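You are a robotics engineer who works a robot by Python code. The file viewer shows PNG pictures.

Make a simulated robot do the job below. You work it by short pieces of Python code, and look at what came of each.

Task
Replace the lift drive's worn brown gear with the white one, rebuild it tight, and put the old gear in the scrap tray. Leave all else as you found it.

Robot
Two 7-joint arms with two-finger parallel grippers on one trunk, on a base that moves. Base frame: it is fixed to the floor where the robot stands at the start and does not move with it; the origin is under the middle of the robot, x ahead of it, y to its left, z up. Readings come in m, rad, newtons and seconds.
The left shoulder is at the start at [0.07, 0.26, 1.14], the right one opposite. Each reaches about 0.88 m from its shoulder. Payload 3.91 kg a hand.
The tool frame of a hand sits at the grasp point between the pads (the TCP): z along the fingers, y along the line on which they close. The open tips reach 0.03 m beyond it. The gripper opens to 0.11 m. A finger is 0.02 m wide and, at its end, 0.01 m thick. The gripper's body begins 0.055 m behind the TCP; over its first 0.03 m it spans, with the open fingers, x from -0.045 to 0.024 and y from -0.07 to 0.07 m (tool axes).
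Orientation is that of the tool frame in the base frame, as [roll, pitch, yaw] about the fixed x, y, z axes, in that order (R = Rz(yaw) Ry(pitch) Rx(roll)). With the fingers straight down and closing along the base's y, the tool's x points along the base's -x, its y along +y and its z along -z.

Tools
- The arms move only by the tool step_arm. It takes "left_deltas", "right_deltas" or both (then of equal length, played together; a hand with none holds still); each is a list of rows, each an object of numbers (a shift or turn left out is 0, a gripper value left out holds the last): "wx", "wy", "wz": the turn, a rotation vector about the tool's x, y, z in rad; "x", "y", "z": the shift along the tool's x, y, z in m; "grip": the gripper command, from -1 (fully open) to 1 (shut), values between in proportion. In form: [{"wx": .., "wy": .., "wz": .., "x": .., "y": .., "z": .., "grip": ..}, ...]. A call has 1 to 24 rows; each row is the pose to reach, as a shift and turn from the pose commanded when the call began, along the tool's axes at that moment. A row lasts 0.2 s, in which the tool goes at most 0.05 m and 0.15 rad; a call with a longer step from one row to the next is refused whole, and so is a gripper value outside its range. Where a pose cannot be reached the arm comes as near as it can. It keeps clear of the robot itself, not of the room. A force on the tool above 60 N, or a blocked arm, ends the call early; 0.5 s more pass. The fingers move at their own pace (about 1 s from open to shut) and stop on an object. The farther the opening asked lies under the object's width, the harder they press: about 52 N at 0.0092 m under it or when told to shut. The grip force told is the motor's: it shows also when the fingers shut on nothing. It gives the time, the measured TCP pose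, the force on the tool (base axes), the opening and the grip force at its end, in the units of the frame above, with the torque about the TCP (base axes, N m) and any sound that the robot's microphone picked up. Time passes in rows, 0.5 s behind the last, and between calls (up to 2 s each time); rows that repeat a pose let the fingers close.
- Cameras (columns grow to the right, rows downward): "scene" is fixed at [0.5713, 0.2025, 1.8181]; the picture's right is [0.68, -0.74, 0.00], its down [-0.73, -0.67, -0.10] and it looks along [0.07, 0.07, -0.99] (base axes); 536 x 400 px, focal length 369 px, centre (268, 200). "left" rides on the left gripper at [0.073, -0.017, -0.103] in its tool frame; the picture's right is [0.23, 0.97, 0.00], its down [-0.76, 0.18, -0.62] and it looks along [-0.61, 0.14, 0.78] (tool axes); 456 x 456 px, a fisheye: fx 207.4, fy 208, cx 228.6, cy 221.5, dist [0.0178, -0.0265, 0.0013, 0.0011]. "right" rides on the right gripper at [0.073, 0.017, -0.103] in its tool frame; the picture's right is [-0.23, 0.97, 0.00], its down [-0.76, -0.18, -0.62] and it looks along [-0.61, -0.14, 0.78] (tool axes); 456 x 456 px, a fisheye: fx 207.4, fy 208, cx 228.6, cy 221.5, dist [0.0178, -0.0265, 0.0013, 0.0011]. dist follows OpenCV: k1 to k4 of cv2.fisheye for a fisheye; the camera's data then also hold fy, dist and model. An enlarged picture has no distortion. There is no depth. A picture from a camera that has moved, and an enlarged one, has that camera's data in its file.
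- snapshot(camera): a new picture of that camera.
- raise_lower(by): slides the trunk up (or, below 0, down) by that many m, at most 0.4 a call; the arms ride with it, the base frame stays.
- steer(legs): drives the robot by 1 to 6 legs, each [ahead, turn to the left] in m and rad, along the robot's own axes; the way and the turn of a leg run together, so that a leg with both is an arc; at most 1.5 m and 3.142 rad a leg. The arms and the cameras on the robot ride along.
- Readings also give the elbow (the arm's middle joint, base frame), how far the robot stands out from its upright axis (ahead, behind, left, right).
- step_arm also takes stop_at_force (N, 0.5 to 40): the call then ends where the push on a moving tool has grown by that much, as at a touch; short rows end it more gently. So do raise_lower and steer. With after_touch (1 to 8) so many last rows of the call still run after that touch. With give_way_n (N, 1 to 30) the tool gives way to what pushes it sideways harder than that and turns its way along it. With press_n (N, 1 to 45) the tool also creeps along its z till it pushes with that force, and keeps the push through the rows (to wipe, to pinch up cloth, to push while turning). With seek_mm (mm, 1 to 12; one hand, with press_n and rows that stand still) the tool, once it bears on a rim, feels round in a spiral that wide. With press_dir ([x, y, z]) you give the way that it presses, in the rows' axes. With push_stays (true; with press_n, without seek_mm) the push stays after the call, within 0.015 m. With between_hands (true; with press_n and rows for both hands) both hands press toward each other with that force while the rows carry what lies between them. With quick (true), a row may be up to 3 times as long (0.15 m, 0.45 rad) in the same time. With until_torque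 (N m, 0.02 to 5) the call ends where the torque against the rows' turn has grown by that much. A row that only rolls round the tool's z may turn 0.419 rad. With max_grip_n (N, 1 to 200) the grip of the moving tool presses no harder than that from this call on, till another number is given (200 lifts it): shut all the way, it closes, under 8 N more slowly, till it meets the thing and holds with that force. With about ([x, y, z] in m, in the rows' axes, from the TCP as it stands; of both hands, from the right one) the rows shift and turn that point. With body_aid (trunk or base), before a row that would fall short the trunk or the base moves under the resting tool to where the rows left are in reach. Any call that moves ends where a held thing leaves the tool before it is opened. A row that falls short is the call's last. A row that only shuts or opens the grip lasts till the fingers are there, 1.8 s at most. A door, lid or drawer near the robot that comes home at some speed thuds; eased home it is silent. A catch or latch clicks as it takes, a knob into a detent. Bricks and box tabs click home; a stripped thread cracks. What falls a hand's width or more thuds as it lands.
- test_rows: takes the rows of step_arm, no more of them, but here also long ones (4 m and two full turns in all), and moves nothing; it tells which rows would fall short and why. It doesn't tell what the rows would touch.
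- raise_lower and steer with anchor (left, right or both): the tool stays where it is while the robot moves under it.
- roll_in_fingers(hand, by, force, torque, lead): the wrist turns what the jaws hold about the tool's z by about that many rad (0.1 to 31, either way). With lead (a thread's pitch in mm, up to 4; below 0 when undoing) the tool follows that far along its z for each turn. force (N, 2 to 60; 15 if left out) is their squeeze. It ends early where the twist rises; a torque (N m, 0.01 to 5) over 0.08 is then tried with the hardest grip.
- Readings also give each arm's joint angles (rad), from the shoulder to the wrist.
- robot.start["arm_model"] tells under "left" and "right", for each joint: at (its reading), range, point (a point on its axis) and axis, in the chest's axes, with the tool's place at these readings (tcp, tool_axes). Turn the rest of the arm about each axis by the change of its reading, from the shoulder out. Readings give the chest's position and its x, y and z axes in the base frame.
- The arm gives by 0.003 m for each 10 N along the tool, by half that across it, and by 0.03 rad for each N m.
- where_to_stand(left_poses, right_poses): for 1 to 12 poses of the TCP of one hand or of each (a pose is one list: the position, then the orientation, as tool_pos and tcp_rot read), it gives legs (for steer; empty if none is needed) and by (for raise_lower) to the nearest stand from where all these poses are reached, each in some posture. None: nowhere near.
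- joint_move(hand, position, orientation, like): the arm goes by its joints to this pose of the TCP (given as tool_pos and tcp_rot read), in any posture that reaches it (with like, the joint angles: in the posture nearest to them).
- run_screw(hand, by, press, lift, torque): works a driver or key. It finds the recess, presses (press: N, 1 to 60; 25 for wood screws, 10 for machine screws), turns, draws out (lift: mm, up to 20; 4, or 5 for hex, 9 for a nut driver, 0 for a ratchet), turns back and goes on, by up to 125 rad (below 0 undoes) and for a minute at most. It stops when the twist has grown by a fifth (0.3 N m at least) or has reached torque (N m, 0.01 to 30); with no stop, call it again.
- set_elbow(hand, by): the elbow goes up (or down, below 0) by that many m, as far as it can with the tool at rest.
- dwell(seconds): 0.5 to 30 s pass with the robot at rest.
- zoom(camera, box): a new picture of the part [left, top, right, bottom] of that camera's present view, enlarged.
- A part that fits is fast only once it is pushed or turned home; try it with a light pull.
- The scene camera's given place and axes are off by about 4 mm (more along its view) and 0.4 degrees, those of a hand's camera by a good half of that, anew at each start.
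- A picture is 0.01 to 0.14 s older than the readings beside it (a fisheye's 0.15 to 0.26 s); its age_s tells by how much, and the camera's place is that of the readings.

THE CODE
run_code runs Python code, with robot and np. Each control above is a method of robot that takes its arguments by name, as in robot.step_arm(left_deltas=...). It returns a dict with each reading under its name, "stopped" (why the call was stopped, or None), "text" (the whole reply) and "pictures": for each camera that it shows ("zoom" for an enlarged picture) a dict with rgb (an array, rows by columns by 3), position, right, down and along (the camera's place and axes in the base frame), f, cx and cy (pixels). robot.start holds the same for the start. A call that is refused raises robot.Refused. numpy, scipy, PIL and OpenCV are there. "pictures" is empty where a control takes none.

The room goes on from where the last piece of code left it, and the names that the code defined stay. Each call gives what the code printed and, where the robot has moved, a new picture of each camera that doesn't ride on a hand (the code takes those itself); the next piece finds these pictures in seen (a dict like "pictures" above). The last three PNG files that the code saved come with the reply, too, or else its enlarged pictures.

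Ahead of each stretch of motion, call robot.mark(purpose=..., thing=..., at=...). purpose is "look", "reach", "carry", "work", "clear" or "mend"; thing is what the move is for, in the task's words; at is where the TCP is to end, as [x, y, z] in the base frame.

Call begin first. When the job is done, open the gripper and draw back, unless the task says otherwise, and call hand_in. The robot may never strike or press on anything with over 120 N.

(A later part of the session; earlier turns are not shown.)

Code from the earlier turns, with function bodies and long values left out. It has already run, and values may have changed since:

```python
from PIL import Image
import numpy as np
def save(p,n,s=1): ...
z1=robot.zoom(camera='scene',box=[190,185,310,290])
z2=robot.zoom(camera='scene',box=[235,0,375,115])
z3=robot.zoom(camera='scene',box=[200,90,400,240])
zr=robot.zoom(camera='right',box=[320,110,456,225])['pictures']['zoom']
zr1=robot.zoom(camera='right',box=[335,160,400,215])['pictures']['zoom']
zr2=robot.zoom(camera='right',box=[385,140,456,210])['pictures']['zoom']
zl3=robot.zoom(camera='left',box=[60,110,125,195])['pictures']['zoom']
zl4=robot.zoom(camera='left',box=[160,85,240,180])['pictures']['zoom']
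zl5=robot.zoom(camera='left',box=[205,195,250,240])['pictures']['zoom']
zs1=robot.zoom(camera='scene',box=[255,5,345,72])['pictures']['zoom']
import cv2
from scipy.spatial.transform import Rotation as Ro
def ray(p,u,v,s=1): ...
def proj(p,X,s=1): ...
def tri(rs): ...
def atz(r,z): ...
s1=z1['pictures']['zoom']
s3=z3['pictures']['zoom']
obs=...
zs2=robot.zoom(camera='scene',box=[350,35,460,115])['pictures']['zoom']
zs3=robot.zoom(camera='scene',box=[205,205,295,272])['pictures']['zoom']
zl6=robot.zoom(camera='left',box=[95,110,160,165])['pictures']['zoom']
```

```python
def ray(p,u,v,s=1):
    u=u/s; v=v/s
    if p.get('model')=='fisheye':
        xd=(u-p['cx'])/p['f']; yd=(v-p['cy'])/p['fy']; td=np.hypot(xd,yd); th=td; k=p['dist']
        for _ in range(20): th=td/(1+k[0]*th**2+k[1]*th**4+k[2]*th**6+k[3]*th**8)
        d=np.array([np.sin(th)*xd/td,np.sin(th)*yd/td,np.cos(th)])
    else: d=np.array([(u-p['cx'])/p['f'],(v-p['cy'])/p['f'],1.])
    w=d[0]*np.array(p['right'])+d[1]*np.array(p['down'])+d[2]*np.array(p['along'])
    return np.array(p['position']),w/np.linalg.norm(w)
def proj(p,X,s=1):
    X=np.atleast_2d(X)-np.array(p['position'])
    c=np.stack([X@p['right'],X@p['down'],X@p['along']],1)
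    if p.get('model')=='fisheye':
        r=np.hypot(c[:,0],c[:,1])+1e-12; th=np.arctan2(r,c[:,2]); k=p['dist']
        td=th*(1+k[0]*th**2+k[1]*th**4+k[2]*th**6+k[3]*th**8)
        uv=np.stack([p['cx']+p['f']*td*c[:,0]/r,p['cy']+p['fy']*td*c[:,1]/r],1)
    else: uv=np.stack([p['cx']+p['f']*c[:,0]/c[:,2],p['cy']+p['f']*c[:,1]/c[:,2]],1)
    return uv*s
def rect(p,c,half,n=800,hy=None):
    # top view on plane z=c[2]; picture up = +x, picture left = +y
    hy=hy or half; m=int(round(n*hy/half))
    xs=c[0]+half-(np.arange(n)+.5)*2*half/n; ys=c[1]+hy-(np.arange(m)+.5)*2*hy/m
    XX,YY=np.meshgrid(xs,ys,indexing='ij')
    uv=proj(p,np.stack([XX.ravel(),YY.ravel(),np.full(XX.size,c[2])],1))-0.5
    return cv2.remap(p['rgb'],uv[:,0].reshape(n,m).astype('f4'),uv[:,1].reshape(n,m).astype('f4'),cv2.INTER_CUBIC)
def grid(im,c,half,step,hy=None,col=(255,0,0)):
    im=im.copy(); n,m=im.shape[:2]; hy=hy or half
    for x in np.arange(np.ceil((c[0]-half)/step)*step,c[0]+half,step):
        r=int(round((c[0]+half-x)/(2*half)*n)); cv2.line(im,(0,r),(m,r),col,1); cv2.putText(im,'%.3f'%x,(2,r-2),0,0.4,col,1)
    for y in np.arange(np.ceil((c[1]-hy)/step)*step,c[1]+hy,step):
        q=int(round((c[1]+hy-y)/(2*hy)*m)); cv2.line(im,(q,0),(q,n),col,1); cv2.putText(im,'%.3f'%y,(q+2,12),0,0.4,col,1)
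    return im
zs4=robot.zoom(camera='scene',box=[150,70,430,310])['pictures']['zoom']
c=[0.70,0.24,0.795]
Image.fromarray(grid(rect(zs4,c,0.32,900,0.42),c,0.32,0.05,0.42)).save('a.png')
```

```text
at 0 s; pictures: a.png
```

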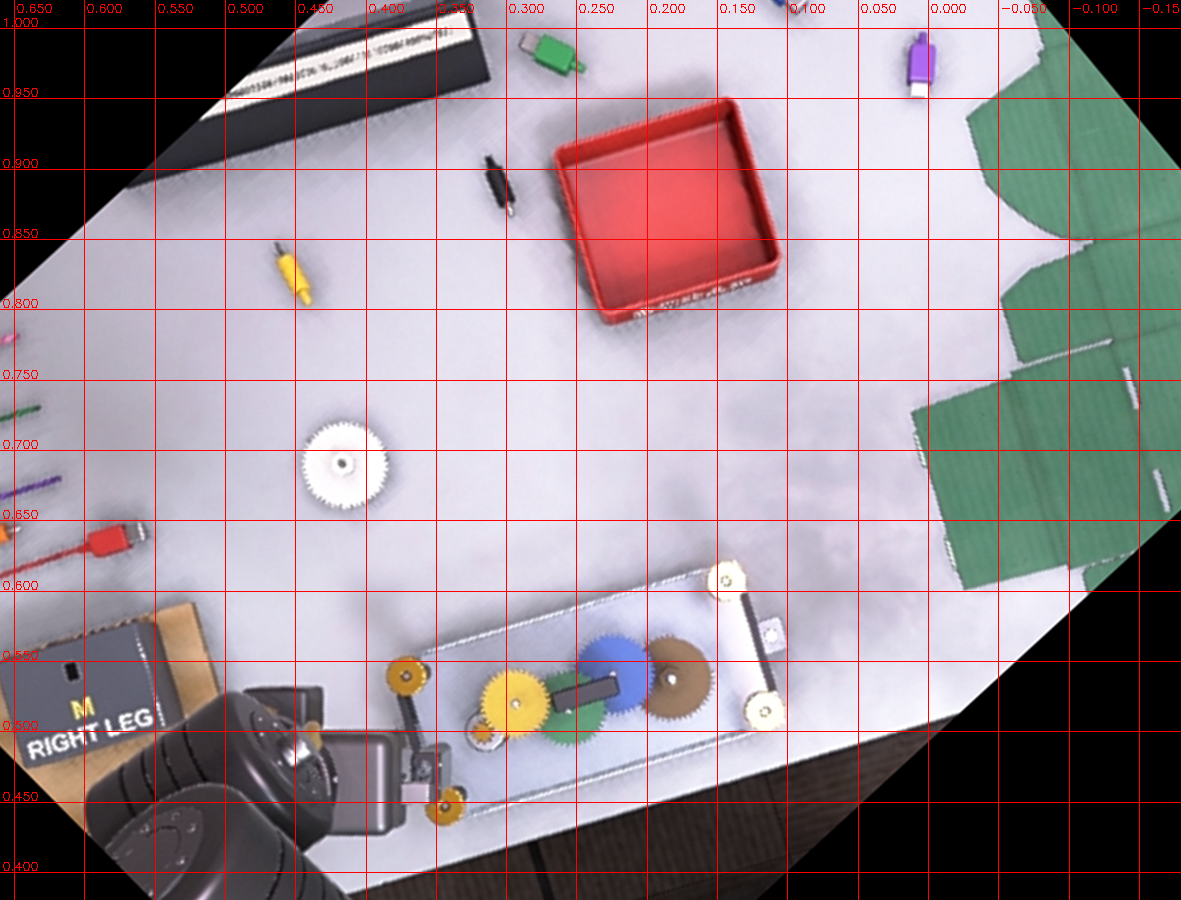

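```python
O=np.array([0.533,0.246,0]); ang=np.radians(16.3)
U=np.array([np.cos(ang),np.sin(ang),0]); V=np.array([-np.sin(ang),np.cos(ang),0]); Z=np.array([0,0,1.])
def P(u,v,z): return O+u*U+v*V+z*Z
def Rdown(yaw):  # yaw = heading of tool x in base
    x=np.array([np.cos(yaw),np.sin(yaw),0]); z=-Z
    return np.stack([x,np.cross(z,x),z],1)
YW=ang+np.pi/2
def pose6(p,Rm): return [float(a) for a in p]+[float(a) for a in Ro.from_matrix(Rm).as_euler('xyz')]
lp=[pose6(P(u,v,z),Rdown(YW)) for u,v,z in [(-0.045,0.108,0.90),(-0.045,0.108,0.96),(0.045,-0.108,0.90),(0.203,0.123,0.826),(0.203,0.123,0.93),(0.14,-0.135,0.83),(0.22,0.035,0.83),(-0.03,-0.19,0.826),(-0.03,0.19,0.826)]]
print(robot.where_to_stand(left_poses=lp)['text'])
rp=[pose6([0.543,0.191,z],Rdown(ang-np.pi/2)) for z in (0.84,0.92)]
print(robot.where_to_stand(left_poses=lp,right_poses=rp)['text'])
print(robot.where_to_stand(left_poses=lp,right_poses=rp+[pose6([0.85,0.18,0.835],Rdown(np.pi+0.5))])['text'])
print(robot.start['left_tool_pos'],robot.start['left_tcp_rot'],robot.start['left_joint angles'])
print([a for a in dir(robot) if not a.startswith('_')])
```

```text
legs: [[0.0, -0.464], [0.1677, 0.0], [0.0, 0.464]]
by: 0.0
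legs: [[0.0, 0.785], [0.2121, 0.0], [0.0, -0.785]]
by: 0.2
legs: [[0.0, -0.166], [0.4562, 0.0], [0.0, 1.213]]
by: 0.2
[0.5039, 0.3835, 1.0472] [3.141, 0.0, 3.141] [-0.644, 2.496, 0.576, 1.812, -1.084, 0.599, 2.522]
['Refused', 'start']
at 0 s; pictures: scene
```

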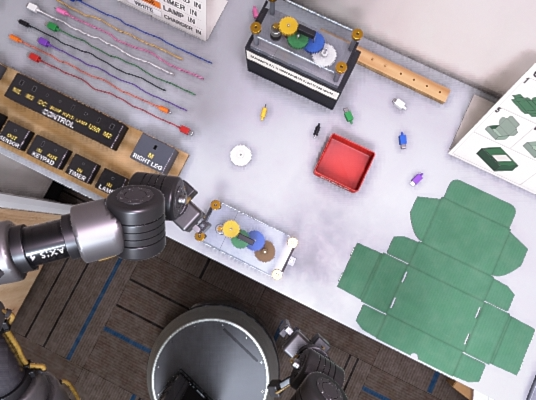

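```python
from scipy.optimize import least_squares
AM=robot.start['arm_model']
def fk(h,q):
    m=AM[h]; Rm=np.eye(3); t=np.zeros(3); el=None
    for i in range(7):
        a=np.array(m['axis'][i]); a=a/np.linalg.norm(a); p=np.array(m['point'][i])
        if i==3: el=Rm@p+t
        Ri=cv2.Rodrigues(a*(q[i]-m['at'][i]))[0]
        t=t+Rm@(p-Ri@p); Rm=Rm@Ri
    return Rm@np.array(m['tcp'])+t, Rm@np.array(m['tool_axes']).T, el
def ik(h,p,Rm,stand,q0=None,marg=0.08):
    x,y,th,dz=stand; Rb=Ro.from_euler('z',th).as_matrix()
    pc=Rb.T@(np.array(p)-np.array([x,y,1.1407+dz])); Rc=Rb.T@Rm
    rg=np.array(AM[h]['range']); lo=rg[:,0]+marg; hi=rg[:,1]-marg; lo[3]=0.3
    q0=np.clip(np.array(AM[h]['at']) if q0 is None else q0,lo+1e-3,hi-1e-3)
    def f(q):
        a,b,_=fk(h,q); return np.r_[(a-pc)*10,cv2.Rodrigues(b@Rc.T)[0].ravel(),0.002*(q-q0)]
    r=least_squares(f,q0,bounds=(lo,hi),max_nfev=60)
    return r.x,np.linalg.norm(r.fun[:3])/10,np.linalg.norm(r.fun[3:6])
tg=[(-0.045,0.108,0.90),(-0.045,0.108,0.96),(0.045,-0.108,0.90),(0.203,0.123,0.826),(0.203,0.123,0.93),(0.14,-0.135,0.83),(0.22,0.035,0.83),(-0.03,-0.19,0.826),(-0.03,0.19,0.826)]
for st in [(0,0,0,0),(0.09,0,0,0),(0.09,0,0,0.08),(0.13,0,0,0.05),(0.13,0,0,0.12),(0.16,0.02,0.15,0.08)]:
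    print('stand',st)
    for t in tg:
        q,e1,e2=ik('left',P(*t),Rdown(YW),st); print('  ',t,np.round(q,2),'%.4f %.3f'%(e1,e2))
    for z in (0.84,0.92):
        q,e1,e2=ik('right',[0.543,0.191,z],Rdown(ang-np.pi/2+2*np.pi),st,np.array(AM['right']['at'])+[0,0,0,0,0,0,1.0]); print('   R',z,np.round(q,2),'%.4f %.3f'%(e1,e2))
```

```text
stand (0, 0, 0, 0)
   (-0.045, 0.108, 0.9) [-0.93  2.47  0.61  2.08 -0.89  0.19  1.51] 0.0000 0.000
   (-0.045, 0.108, 0.96) [-0.76  2.49  0.58  2.09 -0.91  0.33  1.52] 0.0000 0.000
   (0.045, -0.108, 0.9) [-1.07  2.49  0.75  1.92 -0.38  0.05  1.53] 0.0601 0.611
   (0.203, 0.123, 0.826) [-1.07  2.49  0.3   1.52 -0.22  0.15  1.22] 0.0627 0.475
   (0.203, 0.123, 0.93) [-1.07  2.49  0.59  1.32 -0.63  0.4   1.08] 0.0198 0.365
   (0.14, -0.135, 0.83) [-1.07  2.49  0.59  1.83 -0.17 -0.01  1.42] 0.1474 0.711
   (0.22, 0.035, 0.83) [-1.07  2.49  0.41  1.59 -0.19  0.08  1.27] 0.0971 0.596
   (-0.03, -0.19, 0.826) [-1.07  2.49  0.66  2.12 -0.18 -0.06  1.58] 0.1446 0.703
   (-0.03, 0.19, 0.826) [-0.97  2.47  0.2   1.97 -0.54  0.12  1.32] 0.0000 0.000
   R 0.84 [ 1.35 -0.32 -2.49  0.3   1.16  1.53 -2.92] 0.0765 1.055
   R 0.92 [ 1.48 -0.32 -2.49  0.3   1.31  1.53 -2.92] 0.0653 0.888
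stand (0.09, 0, 0, 0)
   (-0.045, 0.108, 0.9) [-0.78  2.48  0.38  2.41 -0.73  0.02  1.66] 0.0000 0.000
   (-0.045, 0.108, 0.96) [-0.68  2.35  0.63  2.43 -1.    0.22  1.69] 0.0000 0.000
   (0.045, -0.108, 0.9) [-1.07  2.49  0.82  2.09 -0.54  0.05  1.65] 0.0349 0.479
   (0.203, 0.123, 0.826) [-1.07  2.49  0.31  1.61 -0.39  0.24  1.23] 0.0216 0.256
   (0.203, 0.123, 0.93) [-1.07  2.49  0.71  1.4  -1.03  0.45  1.  ] 0.0027 0.065
   (0.14, -0.135, 0.83) [-1.07  2.49  0.59  1.95 -0.22 -0.02  1.47] 0.1045 0.625
   (0.22, 0.035, 0.83) [-1.07  2.49  0.41  1.68 -0.31  0.12  1.3 ] 0.0483 0.433
   (-0.03, -0.19, 0.826) [-1.07  2.49  0.64  2.26 -0.2  -0.09  1.64] 0.1226 0.662
   (-0.03, 0.19, 0.826) [-0.87  2.38  0.08  2.26 -0.53 -0.1   1.33] 0.0000 0.000
   R 0.84 [ 1.29 -0.32 -2.49  0.37  1.38  1.55 -2.92] 0.0652 1.026
   R 0.92 [ 1.51 -0.32 -2.48  0.54  1.36  1.52 -2.92] 0.0573 0.941
stand (0.09, 0, 0, 0.08)
   (-0.045, 0.108, 0.9) [-1.05  2.49  0.39  2.33 -0.67 -0.18  1.61] 0.0000 0.000
   (-0.045, 0.108, 0.96) [-0.84  2.48  0.39  2.39 -0.72 -0.04  1.65] 0.0000 0.000
   (0.045, -0.108, 0.9) [-1.07  2.49  0.56  2.12 -0.26 -0.06  1.54] 0.0778 0.537
   (0.203, 0.123, 0.826) [-1.07  2.49  0.13  1.73 -0.14  0.04  1.25] 0.0772 0.354
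   (0.203, 0.123, 0.93) [-1.07  2.49  0.4   1.56 -0.53  0.31  1.19] 0.0130 0.200
   (0.14, -0.135, 0.83) [-1.07  2.49  0.46  1.98 -0.14 -0.06  1.43] 0.1620 0.595
   (0.22, 0.035, 0.83) [-1.07  2.49  0.27  1.76 -0.14  0.01  1.29] 0.1067 0.461
   (-0.03, -0.19, 0.826) [-1.07  2.49  0.51  2.26 -0.13 -0.11  1.56] 0.1797 0.623
   (-0.03, 0.19, 0.826) [-1.07  2.36  0.    2.15 -0.26 -0.18  1.2 ] 0.0128 0.091
   R 0.84 [ 1.15 -0.32 -2.49  0.3   1.31  1.58 -2.92] 0.0800 1.127
   R 0.92 [ 1.29 -0.32 -2.49  0.37  1.38  1.55 -2.92] 0.0652 1.026
stand (0.13, 0, 0, 0.05)
   (-0.045, 0.108, 0.9) [-0.92  2.49  0.31  2.43 -0.64 -0.11  1.63] 0.0038 0.070
   (-0.045, 0.108, 0.96) [-0.71  2.49  0.29  2.43 -0.67  0.15  1.63] 0.0069 0.131
   (0.045, -0.108, 0.9) [-1.07  2.49  0.65  2.19 -0.38 -0.05  1.62] 0.0498 0.490
   (0.203, 0.123, 0.826) [-1.07  2.49  0.16  1.74 -0.23  0.1   1.26] 0.0368 0.262
   (0.203, 0.123, 0.93) [-1.07  2.49  0.55  1.55 -0.87  0.4   1.13] 0.0005 0.011
   (0.14, -0.135, 0.83) [-1.07  2.49  0.49  2.03 -0.17 -0.05  1.47] 0.1245 0.577
   (0.22, 0.035, 0.83) [-1.07  2.49  0.3   1.79 -0.21  0.04  1.31] 0.0647 0.399
   (-0.03, -0.19, 0.826) [-1.07  2.49  0.54  2.32 -0.15 -0.12  1.61] 0.1519 0.628
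   (-0.03, 0.19, 0.826) [-1.04  2.27  0.12  2.29 -0.53 -0.29  1.28] 0.0000 0.000
   R 0.84 [ 1.47 -0.32 -1.93  1.97 -1.39 -0.96 -2.92] 0.0729 1.491
   R 0.92 [ 1.67 -0.32 -1.82  2.07 -1.39 -0.82 -2.92] 0.0630 1.419
stand (0.13, 0, 0, 0.12)
   (-0.045, 0.108, 0.9) [-1.07  2.49  0.13  2.37 -0.34 -0.3   1.44] 0.0105 0.107
   (-0.045, 0.108, 0.96) [-0.96  2.49  0.31  2.43 -0.63 -0.16  1.63] 0.0030 0.055
   (0.045, -0.108, 0.9) [-1.07  2.49  0.46  2.19 -0.2  -0.1   1.52] 0.0975 0.513
   (0.203, 0.123, 0.826) [-1.07  2.49  0.06  1.81 -0.1  -0.01  1.25] 0.0960 0.305
   (0.203, 0.123, 0.93) [-1.07  2.49  0.27  1.69 -0.4   0.21  1.24] 0.0162 0.188
   (0.14, -0.135, 0.83) [-1.07  2.49  0.4   2.05 -0.11 -0.08  1.43] 0.1788 0.548
   (0.22, 0.035, 0.83) [-1.07  2.49  0.2   1.84 -0.11 -0.02  1.29] 0.1223 0.407
   (-0.03, -0.19, 0.826) [-1.07  2.49  0.44  2.31 -0.11 -0.12  1.54] 0.2049 0.591
   (-0.03, 0.19, 0.826) [-1.07  2.04  0.    2.18 -0.24 -0.25  0.91] 0.0321 0.230
   R 0.84 [ 1.31 -0.32 -2.01  1.85 -1.39 -1.09 -2.92] 0.0859 1.561
   R 0.92 [ 1.5  -0.32 -1.92  1.98 -1.39 -0.94 -2.92] 0.0714 1.481
stand (0.16, 0.02, 0.15, 0.08)
   (-0.045, 0.108, 0.9) [-1.07  2.49  0.45  2.43 -0.56 -0.23  1.52] 0.0112 0.169
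   (-0.045, 0.108, 0.96) [-1.07  2.49  0.82  2.43 -0.97  0.05  1.75] 0.0055 0.106
   (0.045, -0.108, 0.9) [-1.07  2.49  0.62  2.27 -0.21 -0.09  1.48] 0.1181 0.641
   (0.203, 0.123, 0.826) [-1.07  2.49  0.26  1.87 -0.16 -0.01  1.18] 0.0912 0.409
   (0.203, 0.123, 0.93) [-1.07  2.49  0.53  1.77 -0.51  0.15  1.2 ] 0.0224 0.306
   (0.14, -0.135, 0.83) [-1.07  2.49  0.55  2.13 -0.12 -0.08  1.38] 0.1994 0.663
   (0.22, 0.035, 0.83) [-1.07  2.49  0.38  1.92 -0.15 -0.04  1.23] 0.1285 0.522
   (-0.03, -0.19, 0.826) [-1.07  2.49  0.57  2.39 -0.12 -0.12  1.49] 0.2244 0.696
   (-0.03, 0.19, 0.826) [-1.07  2.49  0.01  2.27 -0.17 -0.21  1.17] 0.0311 0.157
   R 0.84 [ 1.49 -0.32 -2.11  2.05 -1.39 -0.98 -2.92] 0.0496 1.221
   R 0.92 [ 1.7  -0.32 -1.98  2.18 -1.39 -0.82 -2.92] 0.0425 1.145
at 0 s; pictures: none, as the robot has not moved
```

```python
def fkJ(h,q):
    m=AM[h]; Rm=np.eye(3); t=np.zeros(3); ax=[];pt=[]
    for i in range(7):
        a=np.array(m['axis'][i]); a=a/np.linalg.norm(a); p=np.array(m['point'][i])
        ax.append(Rm@a); pt.append(Rm@p+t)
        Ri=cv2.Rodrigues(a*(q[i]-m['at'][i]))[0]
        t=t+Rm@(p-Ri@p); Rm=Rm@Ri
    P_=Rm@np.array(m['tcp'])+t; ax=np.array(ax); pt=np.array(pt)
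    return P_,Rm@np.array(m['tool_axes']).T,np.vstack([np.cross(ax,P_-pt).T,ax.T]),pt
def ik(h,p,Rm,stand,q0,it=80,use7=True):
    x,y,th,dz=stand; Rb=Ro.from_euler('z',th).as_matrix()
    pc=Rb.T@(np.array(p)-np.array([x,y,1.1407+dz])); Rc=Rb.T@Rm
    rg=np.array(AM[h]['range']); q=np.array(q0,float)
    for k in range(it):
        a,b,J,pt=fkJ(h,q); e=np.r_[pc-a,cv2.Rodrigues(Rc@b.T)[0].ravel()]
        Wt=np.diag([1,1,1,.3,.3,.3]); Jw=Wt@J
        Ji=Jw.T@np.linalg.inv(Jw@Jw.T+1e-5*np.eye(6))
        g=np.exp(-(q-rg[:,0])/0.15)-np.exp(-(rg[:,1]-q)/0.15); g[6]*=use7
        g=g/(np.linalg.norm(g)+0.02)
        dq=Ji@(Wt@e)+(np.eye(7)-Ji@Jw)@g*0.15*(1-k/(it-5) if k<it-5 else 0)
        q=q+dq*min(1,0.3/np.abs(dq).max())
    mg=np.minimum(q-rg[:,0],rg[:,1]-q)
    return q,np.linalg.norm(e[:3]),mg[:6].min(),pt[3]
qn=np.array([1.9,0.4,-1.9,1.8,1.2,0.5,0])
print(fk('left',qn))
for s3_ in (-2,2):
  for s5 in (-1,1):
    q,e,m,el=ik('left',P(0,0,0.9),Rdown(YW),(0.1,0,0,0),[1.9,0.4,s3_,1.8,s5,0.3,0]); print(np.round(q,2),e,m,el)
```

```text
(array([0.3918, 0.0012, 0.2254]), array([[ 0.7939, -0.2946, -0.532 ],
       [-0.1371,  0.7656, -0.6285],
       [ 0.5924,  0.5719,  0.5674]]), array([0.4136, 0.3803, 0.1071]))
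[ 2.03  0.59 -2.17  2.21 -1.09  0.12  1.81] 2.603703785810335e-16 0.30718938696243514 [0.3724 0.4496 0.1291]
[ 2.03  0.59 -2.17  2.21 -1.09  0.12  1.81] 1.4946834900704541e-16 0.30716387095367637 [0.3724 0.4495 0.1293]
[ 2.24 -0.49  2.58  2.21  0.74  0.14  1.95] 2.237726045655905e-16 -0.08719998954547326 [0.3538 0.097  0.1922]
[ 2.24 -0.49  2.58  2.21  0.74  0.14  1.95] 1.9229626863835638e-16 -0.08802940791428199 [0.3538 0.0967 0.192 ]
at 0 s; pictures: none, as the robot has not moved
```

```python
qn=np.array([2.03,0.59,-2.17,2.21,-1.09,0.12,1.81])
qr=np.array(AM['right']['at'])
for st in [(0.05,0,0,0),(0.10,0,0,0),(0.10,0,0,0.08),(0.13,0,0,0.0),(0.13,0,0,0.06),(0.13,0,0,0.14),(0.16,0.02,0.2,0.06),(0.16,0.02,0.2,0.14)]:
    ms=[]
    for t in tg:
        q,e,m,el=ik('left',P(*t),Rdown(YW),st,qn,use7=False); ms.append(m if e<1e-3 else -9)
    rs=[]
    for z in (0.84,0.92):
        q,e,m,el=ik('right',[0.543,0.191,z],Rdown(np.pi+0.3),st,qr,use7=False); rs.append((round(m,2) if e<1e-3 else -9,round(q[6],2)))
    print(st,np.round(ms,2),rs)
```

```text
(0.05, 0, 0, 0) [0.25 0.24 0.4  0.32 0.23 0.35 0.3  0.43 0.27] [(np.float64(-0.26), np.float64(-3.47)), (np.float64(-0.23), np.float64(-3.42))]
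(0.1, 0, 0, 0) [0.06 0.04 0.42 0.34 0.25 0.39 0.34 0.44 0.23] [(np.float64(-0.17), np.float64(-3.4)), (np.float64(-0.16), np.float64(-3.32))]
code10:22: RuntimeWarning: divide by zero encountered in scalar divide
  q=q+dq*min(1,0.3/np.abs(dq).max())
(0.1, 0, 0, 0.08) [0.15 0.08 0.42 0.4  0.32 0.41 0.39 0.42 0.36] [(np.float64(-0.21), np.float64(-3.52)), (np.float64(-0.17), np.float64(-3.4))]
(0.13, 0, 0, 0.0) [-0.05 -0.07  0.43  0.34  0.25  0.4   0.35  0.44  0.13] [(np.float64(-0.15), np.float64(-3.3)), (np.float64(-0.13), np.float64(-3.22))]
(0.13, 0, 0, 0.06) [ 0.02 -0.05  0.42  0.39  0.3   0.41  0.39  0.43  0.24] [(np.float64(-0.17), np.float64(-3.4)), (np.float64(-0.15), np.float64(-3.28))]
(0.13, 0, 0, 0.14) [0.17 0.05 0.42 0.46 0.37 0.43 0.45 0.41 0.43] [(np.float64(-0.21), np.float64(-3.56)), (np.float64(-0.17), np.float64(-3.4))]
(0.16, 0.02, 0.2, 0.06) [0.08 0.02 0.44 0.4  0.35 0.33 0.39 0.21 0.26] [(np.float64(0.11), np.float64(-2.99)), (np.float64(0.12), np.float64(-2.89))]
(0.16, 0.02, 0.2, 0.14) [0.22 0.11 0.42 0.45 0.39 0.3  0.42 0.22 0.43] [(np.float64(0.11), np.float64(-3.16)), (np.float64(0.11), np.float64(-2.99))]
at 0 s; pictures: none, as the robot has not moved
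```

```python
import warnings; warnings.filterwarnings('ignore')
def arc(L,th,dz): return (0.002+L*np.sin(th)/th, L*(1-np.cos(th))/th, th, dz)
for st in [arc(0.14,0.28,0.1),arc(0.17,0.28,0.12),arc(0.17,0.2,0.14),arc(0.2,0.28,0.15),arc(0.2,0.28,0.2),arc(0.22,0.28,0.2),arc(0.22,0.35,0.18)]:
    ms=[];q7=[]
    for t in tg:
        q,e,m,el=ik('left',P(*t),Rdown(YW),st,qn,use7=False); ms.append(m if e<1e-3 else -9); q7.append(q[6])
    rs=[]
    for p,yw in (([0.543,0.191,0.84],np.pi+0.3),([0.543,0.191,0.93],np.pi+0.3),([0.60,-0.14,1.0],np.pi+0.3),([0.85,0.175,0.84],np.pi+0.3)):
        q,e,m,el=ik('right',p,Rdown(yw),st,qr,use7=False); rs.append((float(round(m,2)) if e<1e-3 else -9,float(round(q[6],2))))
    print(np.round(st,3),np.round(ms,2),np.round(q7,1),rs)
```

```text
[0.14  0.019 0.28  0.1  ] [0.28 0.2  0.33 0.4  0.36 0.13 0.36 0.13 0.4 ] [1.6 1.7 1.6 0.8 0.9 1.2 0.8 1.7 1.2] [(0.2, -3.03), (0.21, -2.89), (0.17, -3.2), (-9, -2.84)]
[0.17  0.024 0.28  0.12 ] [0.21 0.12 0.34 0.43 0.38 0.2  0.4  0.14 0.41] [1.7 1.8 1.7 0.8 1.  1.2 0.9 1.8 1.2] [(0.18, -2.97), (0.19, -2.82), (0.07, -3.1), (-9, -2.82)]
[0.171 0.017 0.2   0.14 ] [0.19 0.07 0.42 0.45 0.39 0.33 0.43 0.22 0.42] [1.7 1.8 1.8 0.9 1.  1.3 0.9 1.8 1.2] [(0.09, -3.13), (0.1, -2.95), (0.17, -3.15), (-9, -2.82)]
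[0.199 0.028 0.28  0.15 ] [0.18 0.06 0.35 0.45 0.4  0.24 0.43 0.14 0.42] [1.7 1.8 1.8 0.9 1.  1.3 0.9 1.8 1.2] [(0.17, -2.95), (0.16, -2.77), (-0.0, -3.02), (-0.53, -3.08)]
[0.199 0.028 0.28  0.2  ] [0.31 0.16 0.35 0.48 0.43 0.2  0.45 0.15 0.5 ] [1.6 1.7 1.7 0.8 1.  1.1 0.8 1.6 1.1] [(0.18, -3.1), (0.16, -2.86), (0.08, -3.09), (-9, -2.81)]
[0.219 0.031 0.28  0.2  ] [0.25 0.1  0.35 0.49 0.43 0.24 0.45 0.15 0.49] [1.7 1.8 1.7 0.8 1.  1.2 0.9 1.7 1.1] [(0.17, -3.04), (0.14, -2.8), (0.01, -3.01), (-9, -2.79)]
[0.218 0.038 0.35  0.18 ] [0.25 0.11 0.26 0.46 0.42 0.13 0.43 0.07 0.45] [1.7 1.8 1.7 0.8 1.  1.2 0.9 1.7 1.1] [(0.23, -2.88), (0.21, -2.67), (-0.09, -2.96), (0.04, -3.65)]
at 0 s; pictures: none, as the robot has not moved
```

```python
VIEWS={}
def snap(cam,name):
    r=robot.snapshot(camera=cam); p=r['pictures'][cam]; VIEWS[name]={'cam':cam,'full':p,'z':{},'rd':LAST}; return p
def look(name,key,X,px=76):
    v=VIEWS[name]; u,w=proj(v['full'],X)[0]; H,W=v['full']['rgb'].shape[:2]
    u=np.clip(u,px/2,W-px/2); w=np.clip(w,px/2,H-px/2)
    p=robot.zoom(camera=v['cam'],box=[int(round(u-px/2)),int(round(w-px/2)),int(round(u-px/2))+px,int(round(w-px/2))+px])['pictures']['zoom']
    v['z'][key]=p; return p
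LAST=robot.start
LM={'A':[0.461,0.339,0.881],'B':[0.546,0.364,0.881],'C':[0.608,0.157,0.881],'D':[0.523,0.132,0.881],
    'sbr':[0.544,0.192,0.861],'sbl':[0.545,0.227,0.861],'sgr':[0.524,0.260,0.861],'sye':[0.527,0.295,0.861],'wh':[0.694,0.421,0.811]}
LM={k:np.array(v) for k,v in LM.items()}
def mosaic(ims,cols):
    h=max(i.shape[0] for i in ims); w=max(i.shape[1] for i in ims); rows=(len(ims)+cols-1)//cols
    M=np.zeros((rows*h,cols*w,3),'u1')
    for k,i in enumerate(ims): M[k//cols*h:k//cols*h+i.shape[0],k%cols*w:k%cols*w+i.shape[1]]=i
    return M
snap('left','L0'); snap('right','R0'); snap('scene','S0')
ims=[]
for k in LM:
    p=look('L0',k,LM[k],50); ims.append(rect(p,LM[k],0.02,300))
Image.fromarray(mosaic(ims,5)).save('a.png')
ims=[]
for k in LM:
    p=look('S0',k,LM[k],50); ims.append(rect(p,LM[k],0.02,300))
Image.fromarray(mosaic(ims,5)).save('b.png')
ims=[]
for k in ['B','D','sbr','sbl','sgr','sye','wh']:
    p=look('R0',k,LM[k],30); ims.append(p['rgb'])
Image.fromarray(mosaic(ims,4)).save('c.png')
```

```text
at 0 s; pictures: a.png, b.png, c.png
```

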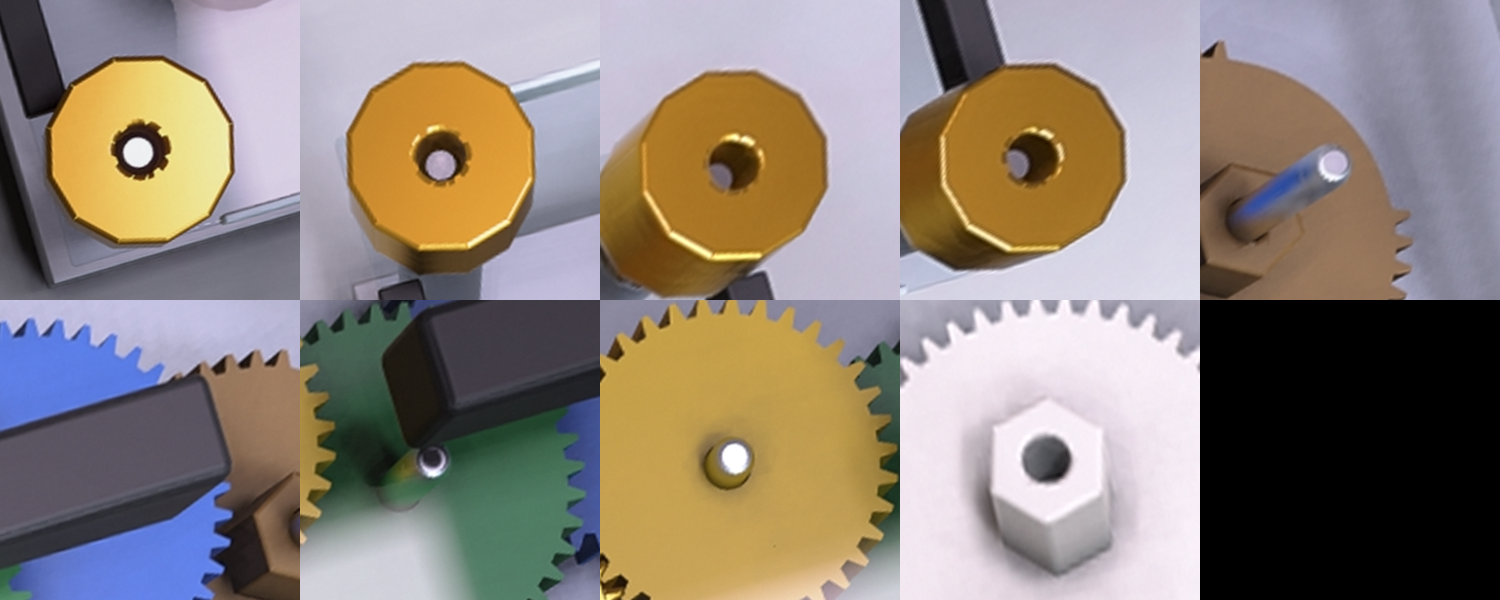

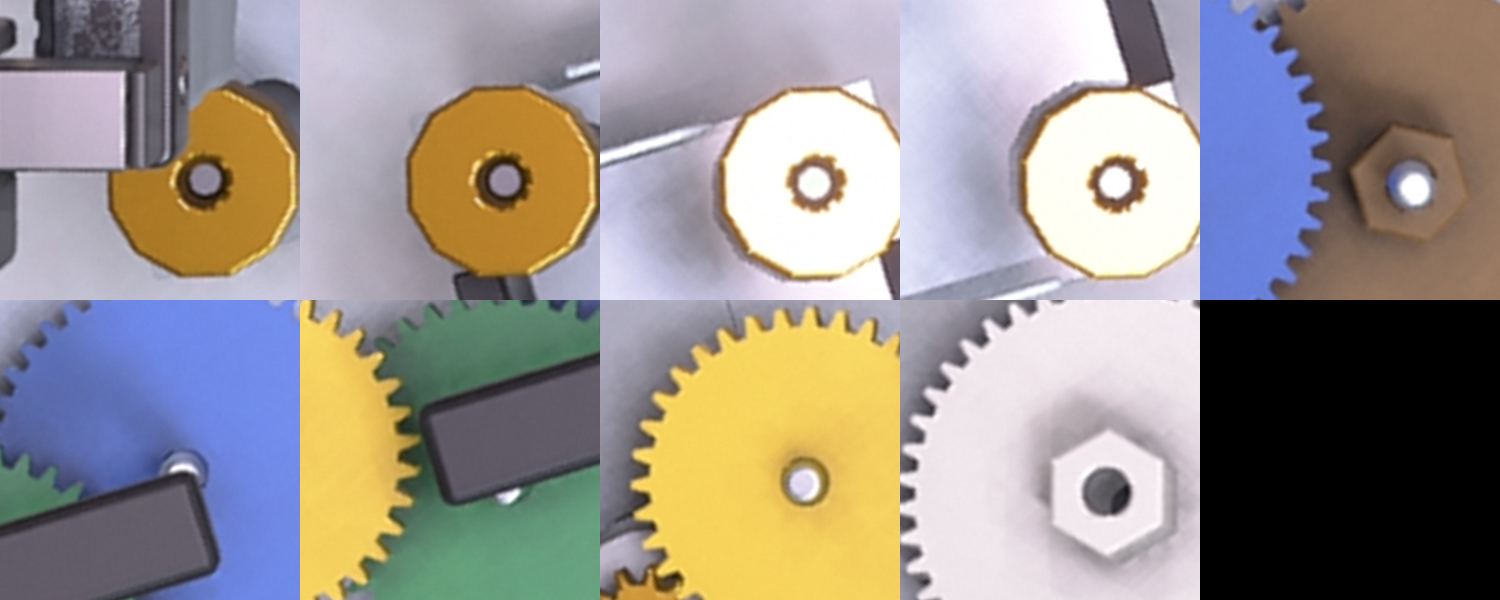

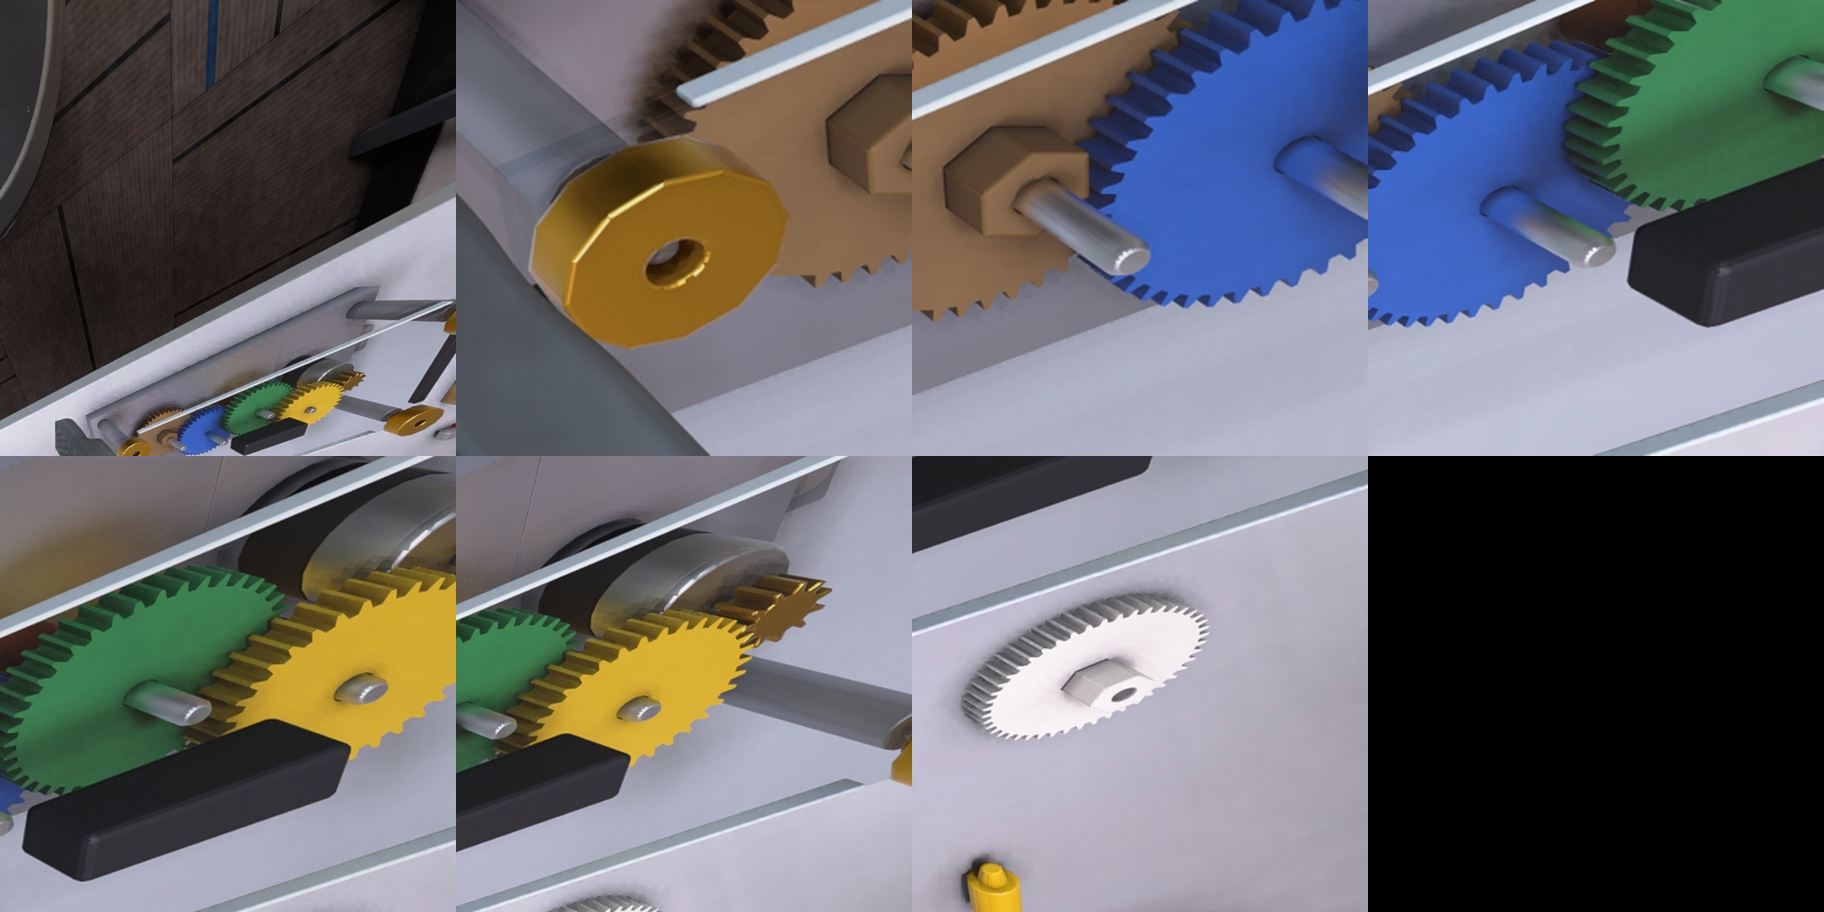

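```python
OBS=[]  # (view, landmark, zoom picture, u, v)
def addrect(view,key,c,half,n,px,py,zkey=None):
    X=np.array([c[0]+half-py*2*half/n,c[1]+half-px*2*half/n,c[2]])
    p=VIEWS[view]['z'][zkey or key]; d=X-p['position']
    d=np.array([d@p['right'],d@p['down'],d@p['along']]); d/=np.linalg.norm(d)
    OBS[:]=[o for o in OBS if not(o[0]==view and o[1]==key)]; OBS.append((view,key,d))
def addpix(view,key,p,u,v):
    d=np.array([(u-p['cx'])/p['f'],(v-p['cy'])/p['f'],1.]); d/=np.linalg.norm(d)
    OBS[:]=[o for o in OBS if not(o[0]==view and o[1]==key)]; OBS.append((view,key,d))
for k,(a,b) in {'A':(141,150),'B':(141,156),'C':(135,165),'D':(133.5,157),'sbr':(133,164),'sgr':(132,161),'sye':(135,157),'wh':(146,159)}.items(): addrect('L0',k,LM[k],0.02,300,a,b)
for k,(a,b) in {'A':(205,180),'B':(204,181),'C':(217,182),'D':(217,182),'sbr':(213,187),'sye':(204,183),'wh':(207,191)}.items(): addrect('S0',k,LM[k],0.02,300,a,b)
zz=VIEWS['R0']['z']
addpix('R0','D',zz['D'],676-456,263); addpix('R0','sbr',zz['sbr'],1131-912,261); addpix('R0','sbl',zz['sbl'],1599-1368,256)
addpix('R0','sgr',zz['sgr'],197,713-456); addpix('R0','sye',zz['sye'],646-456,712-456); addpix('R0','wh',zz['wh'],1124-912,695-456)
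def show(r,keys=('left',)):
    global LAST
    LAST=r
    s='t=%.1f stopped=%s'%(r['time_s'],r['stopped'])
    for h in keys:
        s+='\n %s p=%s rot=%s F=%s M=%s w=%.4f ff=%s\n   q=%s'%(h,r[h+'_tool_pos'],r[h+'_tcp_rot'],r[h+'_contact_force'],r[h+'_moment'],r[h+'_grip_width'],r[h+'_finger_force'],r[h+'_joint angles'])
    print(s); return r
robot.mark(purpose='reach',thing='lift drive',at=[0.56,0.51,1.197])
r=robot.raise_lower(by=0.15); print(r['text'])
r=robot.steer(legs=[[0.16,0.24]]); print(r['text']); LAST=r
```

```text
time_s: 2.4
left_tool_pos: [0.5043, 0.384, 1.1962]
left_tcp_rot: [-3.141, 0.0, 3.141]
left_contact_force: [1.0, -0.1, -1.1]
left_moment: [-0.02, 0.0, -0.01]
left_grip_width: 0.1098
left_finger_force: 0.1
left_joint angles: [-0.644, 2.496, 0.578, 1.812, -1.086, 0.599, 2.52]
left_elbow: [0.2749, 0.4741, 1.5233]
right_tool_pos: [0.4562, -0.0114, 1.1146]
right_tcp_rot: [-3.14, 0.0, -3.141]
right_contact_force: [0.4, -0.1, -0.3]
right_moment: [0.0, 0.0, 0.02]
right_grip_width: 0.1096
right_finger_force: 0.1
right_joint angles: [1.943, 0.044, -1.754, 1.785, -1.328, 0.328, -2.964]
right_elbow: [0.4267, -0.2491, 1.4229]
trunk travel left (down, up): [-0.8, 0.14]
robot x, y, heading: [0.0021, -0.0001, -0.0]
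stands out: [0.558, 0.284, 0.558, 0.323]
chest position: [0.0013, 0.0009, 1.2891]
chest axes: [[1.0, 0.0, -0.0006], [0.0, 1.0, -0.0004], [0.0006, 0.0004, 1.0]]
time_s: 4.5
left_tool_pos: [0.5524, 0.5112, 1.1983]
left_tcp_rot: [-3.141, 0.0, -2.897]
left_contact_force: [-1.1, -0.9, 0.0]
left_moment: [0.03, -0.01, 0.0]
left_grip_width: 0.1098
left_finger_force: 0.0
left_joint angles: [-0.644, 2.496, 0.578, 1.812, -1.086, 0.599, 2.52]
left_elbow: [0.3129, 0.5476, 1.5272]
right_tool_pos: [0.6031, 0.1179, 1.1161]
right_tcp_rot: [3.141, 0.0, -2.897]
right_contact_force: [0.6, 0.4, 0.4]
right_moment: [-0.01, -0.03, -0.02]
right_grip_width: 0.1096
right_finger_force: 0.1
right_joint angles: [1.943, 0.045, -1.754, 1.787, -1.328, 0.326, -2.964]
right_elbow: [0.6301, -0.1162, 1.424]
trunk travel left (down, up): [-0.799, 0.141]
robot x, y, heading: [0.1549, 0.0172, 0.245]
stands out: [0.556, 0.284, 0.557, 0.324]
chest position: [0.1574, 0.0174, 1.2899]
chest axes: [[0.9703, 0.2418, 0.0009], [-0.2418, 0.9703, 0.0005], [-0.0007, -0.0007, 1.0]]
at 4 s; pictures: scene
```

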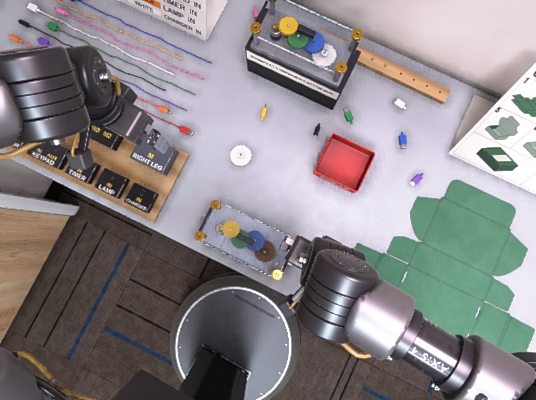

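```python
def toolT(r,h): return np.array(r[h+'_tool_pos']),Ro.from_euler('xyz',r[h+'_tcp_rot']).as_matrix()
def camR(p): return np.stack([p['right'],p['down'],p['along']],1)
def tiles(name,keys,px=50,half=0.02,n=300,cols=5,fn='a.png'):
    ims=[]
    for k in keys:
        p=look(name,k,LM[k],px); VIEWS[name].setdefault('c',{})[k]=(LM[k].copy(),half,n); im=rect(p,LM[k],half,n); cv2.putText(im,k,(3,14),0,0.5,(255,0,0),1); ims.append(im)
    Image.fromarray(mosaic(ims,cols)).save(fn)
def rec(name,d):
    for k,(a,b) in d.items():
        c,half,n=VIEWS[name]['c'][k]; addrect(name,k,c,half,n,a%n,b%n)
snap('left','L1'); snap('right','R1')
for nme,h in (('L0','left'),('L1','left'),('R0','right'),('R1','right')):
    t,Rm=toolT(VIEWS[nme]['rd'],h); p=VIEWS[nme]['full']; print(nme,Rm.T@(p['position']-t),(Rm.T@camR(p)).T.ravel())
tiles('L1',list(LM),40,fn='a.png'); tiles('R1',list(LM),40,fn='b.png')
Image.fromarray(mosaic([VIEWS['L1']['full']['rgb'],VIEWS['R1']['full']['rgb']],2)).resize((1600,800),Image.LANCZOS).save('c.png')
```

```text
L0 [ 0.0739 -0.0182 -0.1024] [ 0.2275  0.9738  0.0017 -0.7617  0.179  -0.6227 -0.6067  0.1404  0.7824]
L1 [ 0.0736 -0.0182 -0.1015] [ 0.2266  0.974   0.     -0.7613  0.177  -0.6237 -0.6075  0.1412  0.7817]
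R0 [ 0.0741  0.0192 -0.1013] [-0.2281  0.9737 -0.0011 -0.7626 -0.1793 -0.6215 -0.6054 -0.1409  0.7834]
R1 [ 0.076   0.0179 -0.1023] [-0.2276  0.9738  0.001  -0.7617 -0.1774 -0.6233 -0.6067 -0.1426  0.7821]
at 4 s; pictures: a.png, b.png, c.png
```

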